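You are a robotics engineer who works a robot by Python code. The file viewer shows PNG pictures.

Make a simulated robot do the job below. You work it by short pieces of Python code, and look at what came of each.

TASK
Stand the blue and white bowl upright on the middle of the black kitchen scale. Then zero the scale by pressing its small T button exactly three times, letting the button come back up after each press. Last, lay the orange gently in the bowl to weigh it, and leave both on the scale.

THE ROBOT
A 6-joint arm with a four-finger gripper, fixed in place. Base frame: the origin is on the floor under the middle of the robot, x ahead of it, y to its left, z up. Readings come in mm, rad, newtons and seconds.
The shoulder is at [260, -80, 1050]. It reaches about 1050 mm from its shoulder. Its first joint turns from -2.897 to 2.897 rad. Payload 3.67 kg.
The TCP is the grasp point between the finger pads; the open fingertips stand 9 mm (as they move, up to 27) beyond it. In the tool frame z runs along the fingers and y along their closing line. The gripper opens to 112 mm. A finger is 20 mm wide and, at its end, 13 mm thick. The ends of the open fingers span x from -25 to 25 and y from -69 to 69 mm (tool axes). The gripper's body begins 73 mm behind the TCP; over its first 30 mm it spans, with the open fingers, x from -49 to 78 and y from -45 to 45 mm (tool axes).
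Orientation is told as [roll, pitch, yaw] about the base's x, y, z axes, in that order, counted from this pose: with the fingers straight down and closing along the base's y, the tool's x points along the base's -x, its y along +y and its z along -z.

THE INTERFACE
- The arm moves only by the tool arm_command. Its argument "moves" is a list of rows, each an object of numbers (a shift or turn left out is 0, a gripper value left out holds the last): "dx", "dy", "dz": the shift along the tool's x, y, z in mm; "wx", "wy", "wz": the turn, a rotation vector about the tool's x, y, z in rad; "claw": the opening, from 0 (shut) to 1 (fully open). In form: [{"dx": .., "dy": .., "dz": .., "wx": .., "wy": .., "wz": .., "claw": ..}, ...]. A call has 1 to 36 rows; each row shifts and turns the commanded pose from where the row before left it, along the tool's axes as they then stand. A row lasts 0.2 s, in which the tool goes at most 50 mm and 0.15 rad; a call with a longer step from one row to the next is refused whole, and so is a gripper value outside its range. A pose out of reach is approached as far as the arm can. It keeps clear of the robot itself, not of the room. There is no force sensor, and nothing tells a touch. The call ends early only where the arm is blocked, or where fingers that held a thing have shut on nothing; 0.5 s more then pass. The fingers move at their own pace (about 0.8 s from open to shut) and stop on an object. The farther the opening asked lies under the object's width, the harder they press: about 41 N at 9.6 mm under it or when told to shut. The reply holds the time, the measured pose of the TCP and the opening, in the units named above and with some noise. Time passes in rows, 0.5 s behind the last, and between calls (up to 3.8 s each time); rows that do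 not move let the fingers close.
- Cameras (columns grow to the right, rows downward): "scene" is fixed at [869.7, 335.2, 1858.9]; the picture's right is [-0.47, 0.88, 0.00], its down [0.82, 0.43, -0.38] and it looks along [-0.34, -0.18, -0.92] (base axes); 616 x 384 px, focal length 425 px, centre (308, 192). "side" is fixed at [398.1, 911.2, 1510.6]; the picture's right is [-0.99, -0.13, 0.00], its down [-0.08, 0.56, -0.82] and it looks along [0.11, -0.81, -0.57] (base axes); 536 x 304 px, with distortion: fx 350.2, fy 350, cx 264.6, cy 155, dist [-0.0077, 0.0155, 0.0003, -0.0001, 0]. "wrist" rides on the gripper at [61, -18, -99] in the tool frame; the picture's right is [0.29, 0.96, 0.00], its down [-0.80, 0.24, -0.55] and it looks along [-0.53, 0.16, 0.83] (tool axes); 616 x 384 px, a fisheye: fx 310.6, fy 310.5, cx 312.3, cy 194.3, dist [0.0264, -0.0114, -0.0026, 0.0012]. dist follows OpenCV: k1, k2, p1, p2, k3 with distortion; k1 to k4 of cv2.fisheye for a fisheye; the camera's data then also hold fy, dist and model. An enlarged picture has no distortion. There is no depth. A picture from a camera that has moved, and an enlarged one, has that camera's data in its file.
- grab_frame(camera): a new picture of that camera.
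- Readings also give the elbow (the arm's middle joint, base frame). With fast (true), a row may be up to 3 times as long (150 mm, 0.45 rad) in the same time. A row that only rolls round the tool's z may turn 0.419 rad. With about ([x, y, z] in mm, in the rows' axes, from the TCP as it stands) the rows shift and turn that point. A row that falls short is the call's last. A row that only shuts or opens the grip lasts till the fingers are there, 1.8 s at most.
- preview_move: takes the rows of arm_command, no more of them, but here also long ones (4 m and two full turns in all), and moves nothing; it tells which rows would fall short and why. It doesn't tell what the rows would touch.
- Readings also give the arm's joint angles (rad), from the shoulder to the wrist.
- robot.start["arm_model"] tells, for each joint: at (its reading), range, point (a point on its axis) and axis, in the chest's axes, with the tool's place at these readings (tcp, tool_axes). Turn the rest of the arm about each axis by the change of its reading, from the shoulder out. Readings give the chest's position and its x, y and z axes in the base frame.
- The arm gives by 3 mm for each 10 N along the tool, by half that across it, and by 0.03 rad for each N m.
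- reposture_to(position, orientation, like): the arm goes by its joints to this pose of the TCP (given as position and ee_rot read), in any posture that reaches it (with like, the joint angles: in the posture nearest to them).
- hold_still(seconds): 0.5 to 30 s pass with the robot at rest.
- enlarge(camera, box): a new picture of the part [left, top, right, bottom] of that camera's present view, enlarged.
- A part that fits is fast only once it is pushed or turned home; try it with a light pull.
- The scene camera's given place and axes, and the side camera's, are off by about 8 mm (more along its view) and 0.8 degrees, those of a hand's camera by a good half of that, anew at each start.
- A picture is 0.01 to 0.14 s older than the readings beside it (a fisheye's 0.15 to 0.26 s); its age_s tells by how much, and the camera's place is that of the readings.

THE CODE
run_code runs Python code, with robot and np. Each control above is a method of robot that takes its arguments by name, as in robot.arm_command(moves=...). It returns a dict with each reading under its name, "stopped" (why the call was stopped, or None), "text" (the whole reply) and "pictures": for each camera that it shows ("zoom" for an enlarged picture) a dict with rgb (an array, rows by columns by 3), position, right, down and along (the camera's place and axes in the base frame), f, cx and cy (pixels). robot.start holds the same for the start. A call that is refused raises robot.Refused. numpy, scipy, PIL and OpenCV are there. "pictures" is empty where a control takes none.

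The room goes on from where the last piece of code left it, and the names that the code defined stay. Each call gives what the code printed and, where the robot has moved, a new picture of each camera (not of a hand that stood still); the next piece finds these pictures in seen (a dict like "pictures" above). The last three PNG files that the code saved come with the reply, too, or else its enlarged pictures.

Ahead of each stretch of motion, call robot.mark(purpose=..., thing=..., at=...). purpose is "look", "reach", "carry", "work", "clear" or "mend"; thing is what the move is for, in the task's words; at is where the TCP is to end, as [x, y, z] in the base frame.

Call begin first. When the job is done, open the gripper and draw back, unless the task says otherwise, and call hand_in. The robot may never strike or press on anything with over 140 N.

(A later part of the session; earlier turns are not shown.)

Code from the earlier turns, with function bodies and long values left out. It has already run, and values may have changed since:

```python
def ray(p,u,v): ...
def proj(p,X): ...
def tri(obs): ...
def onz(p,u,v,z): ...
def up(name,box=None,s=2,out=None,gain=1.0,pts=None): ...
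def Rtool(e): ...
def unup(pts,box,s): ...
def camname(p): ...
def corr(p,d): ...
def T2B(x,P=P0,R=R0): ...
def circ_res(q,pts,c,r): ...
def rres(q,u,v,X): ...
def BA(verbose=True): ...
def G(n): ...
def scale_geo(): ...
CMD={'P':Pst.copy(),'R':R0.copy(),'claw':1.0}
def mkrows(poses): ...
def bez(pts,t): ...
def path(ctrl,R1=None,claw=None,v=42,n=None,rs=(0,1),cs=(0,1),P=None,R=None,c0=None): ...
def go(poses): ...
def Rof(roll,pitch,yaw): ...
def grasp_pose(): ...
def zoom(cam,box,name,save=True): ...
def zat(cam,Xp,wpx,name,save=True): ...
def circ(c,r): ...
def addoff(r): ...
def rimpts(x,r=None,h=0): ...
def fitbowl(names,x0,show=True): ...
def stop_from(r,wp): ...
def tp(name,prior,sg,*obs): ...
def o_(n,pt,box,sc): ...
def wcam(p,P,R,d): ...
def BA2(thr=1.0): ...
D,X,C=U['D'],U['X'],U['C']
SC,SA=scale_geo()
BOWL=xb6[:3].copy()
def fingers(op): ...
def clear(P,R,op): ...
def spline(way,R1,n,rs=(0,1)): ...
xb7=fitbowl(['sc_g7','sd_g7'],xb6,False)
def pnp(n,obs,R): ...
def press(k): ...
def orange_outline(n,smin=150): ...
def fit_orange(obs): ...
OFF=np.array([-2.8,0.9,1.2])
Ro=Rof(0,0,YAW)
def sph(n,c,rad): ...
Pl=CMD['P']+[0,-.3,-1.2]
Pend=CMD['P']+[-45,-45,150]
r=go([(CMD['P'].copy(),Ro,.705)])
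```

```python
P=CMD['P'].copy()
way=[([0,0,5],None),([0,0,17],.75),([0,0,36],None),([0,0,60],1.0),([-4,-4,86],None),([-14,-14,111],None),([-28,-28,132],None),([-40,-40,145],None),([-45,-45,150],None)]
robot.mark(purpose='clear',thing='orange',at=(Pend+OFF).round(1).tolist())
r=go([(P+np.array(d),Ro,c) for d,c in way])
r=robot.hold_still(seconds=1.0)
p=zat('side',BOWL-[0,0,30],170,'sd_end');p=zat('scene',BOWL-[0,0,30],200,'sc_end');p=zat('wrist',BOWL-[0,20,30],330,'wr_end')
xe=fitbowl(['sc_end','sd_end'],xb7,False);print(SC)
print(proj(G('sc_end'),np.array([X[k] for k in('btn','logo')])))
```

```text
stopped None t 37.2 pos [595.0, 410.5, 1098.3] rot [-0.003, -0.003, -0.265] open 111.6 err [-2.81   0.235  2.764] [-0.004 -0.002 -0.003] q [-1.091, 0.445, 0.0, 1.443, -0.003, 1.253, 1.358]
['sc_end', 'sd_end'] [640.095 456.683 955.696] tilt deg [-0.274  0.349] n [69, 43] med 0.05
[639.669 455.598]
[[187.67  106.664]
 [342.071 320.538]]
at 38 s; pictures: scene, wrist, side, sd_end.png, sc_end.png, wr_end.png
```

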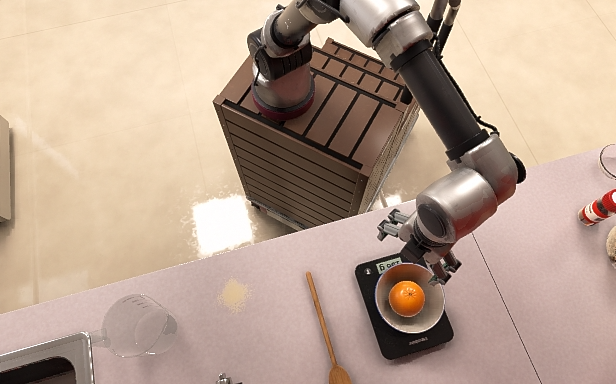

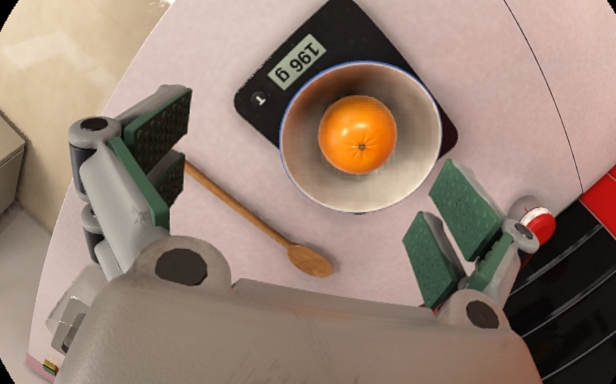

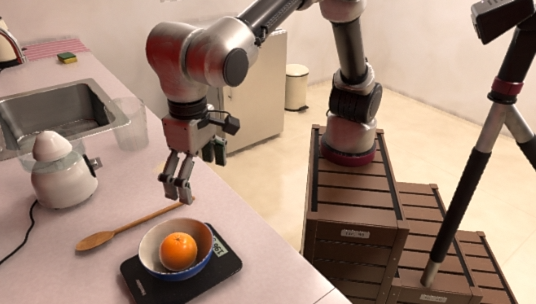

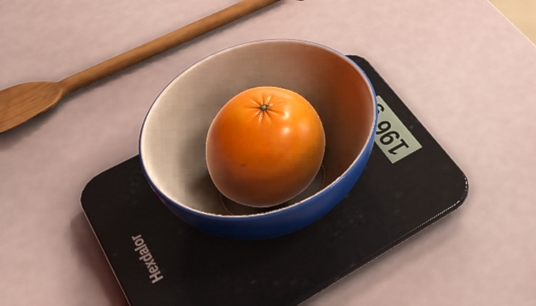

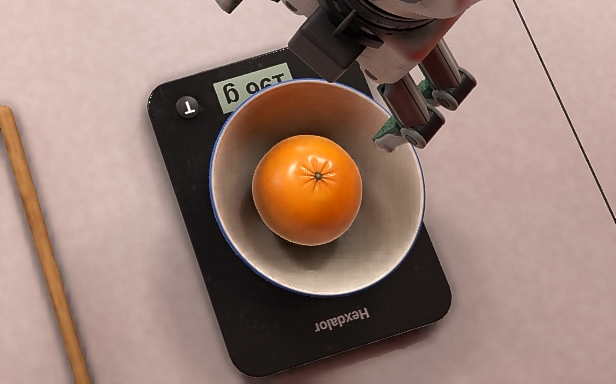

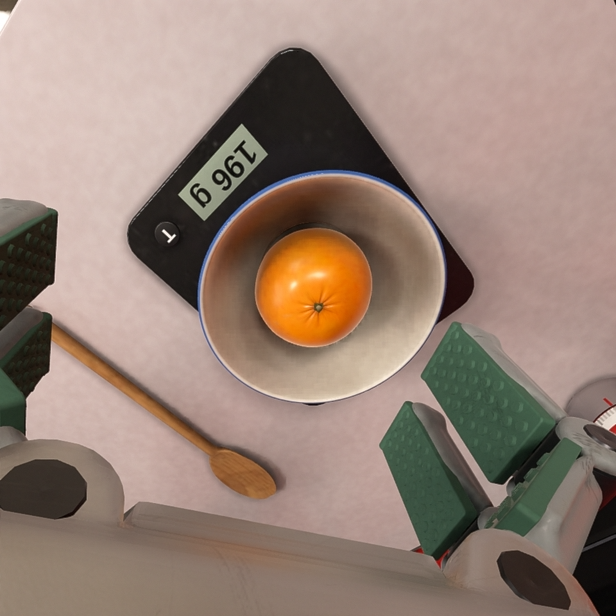

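Request:
hand_in()

```text
Handed in.
```

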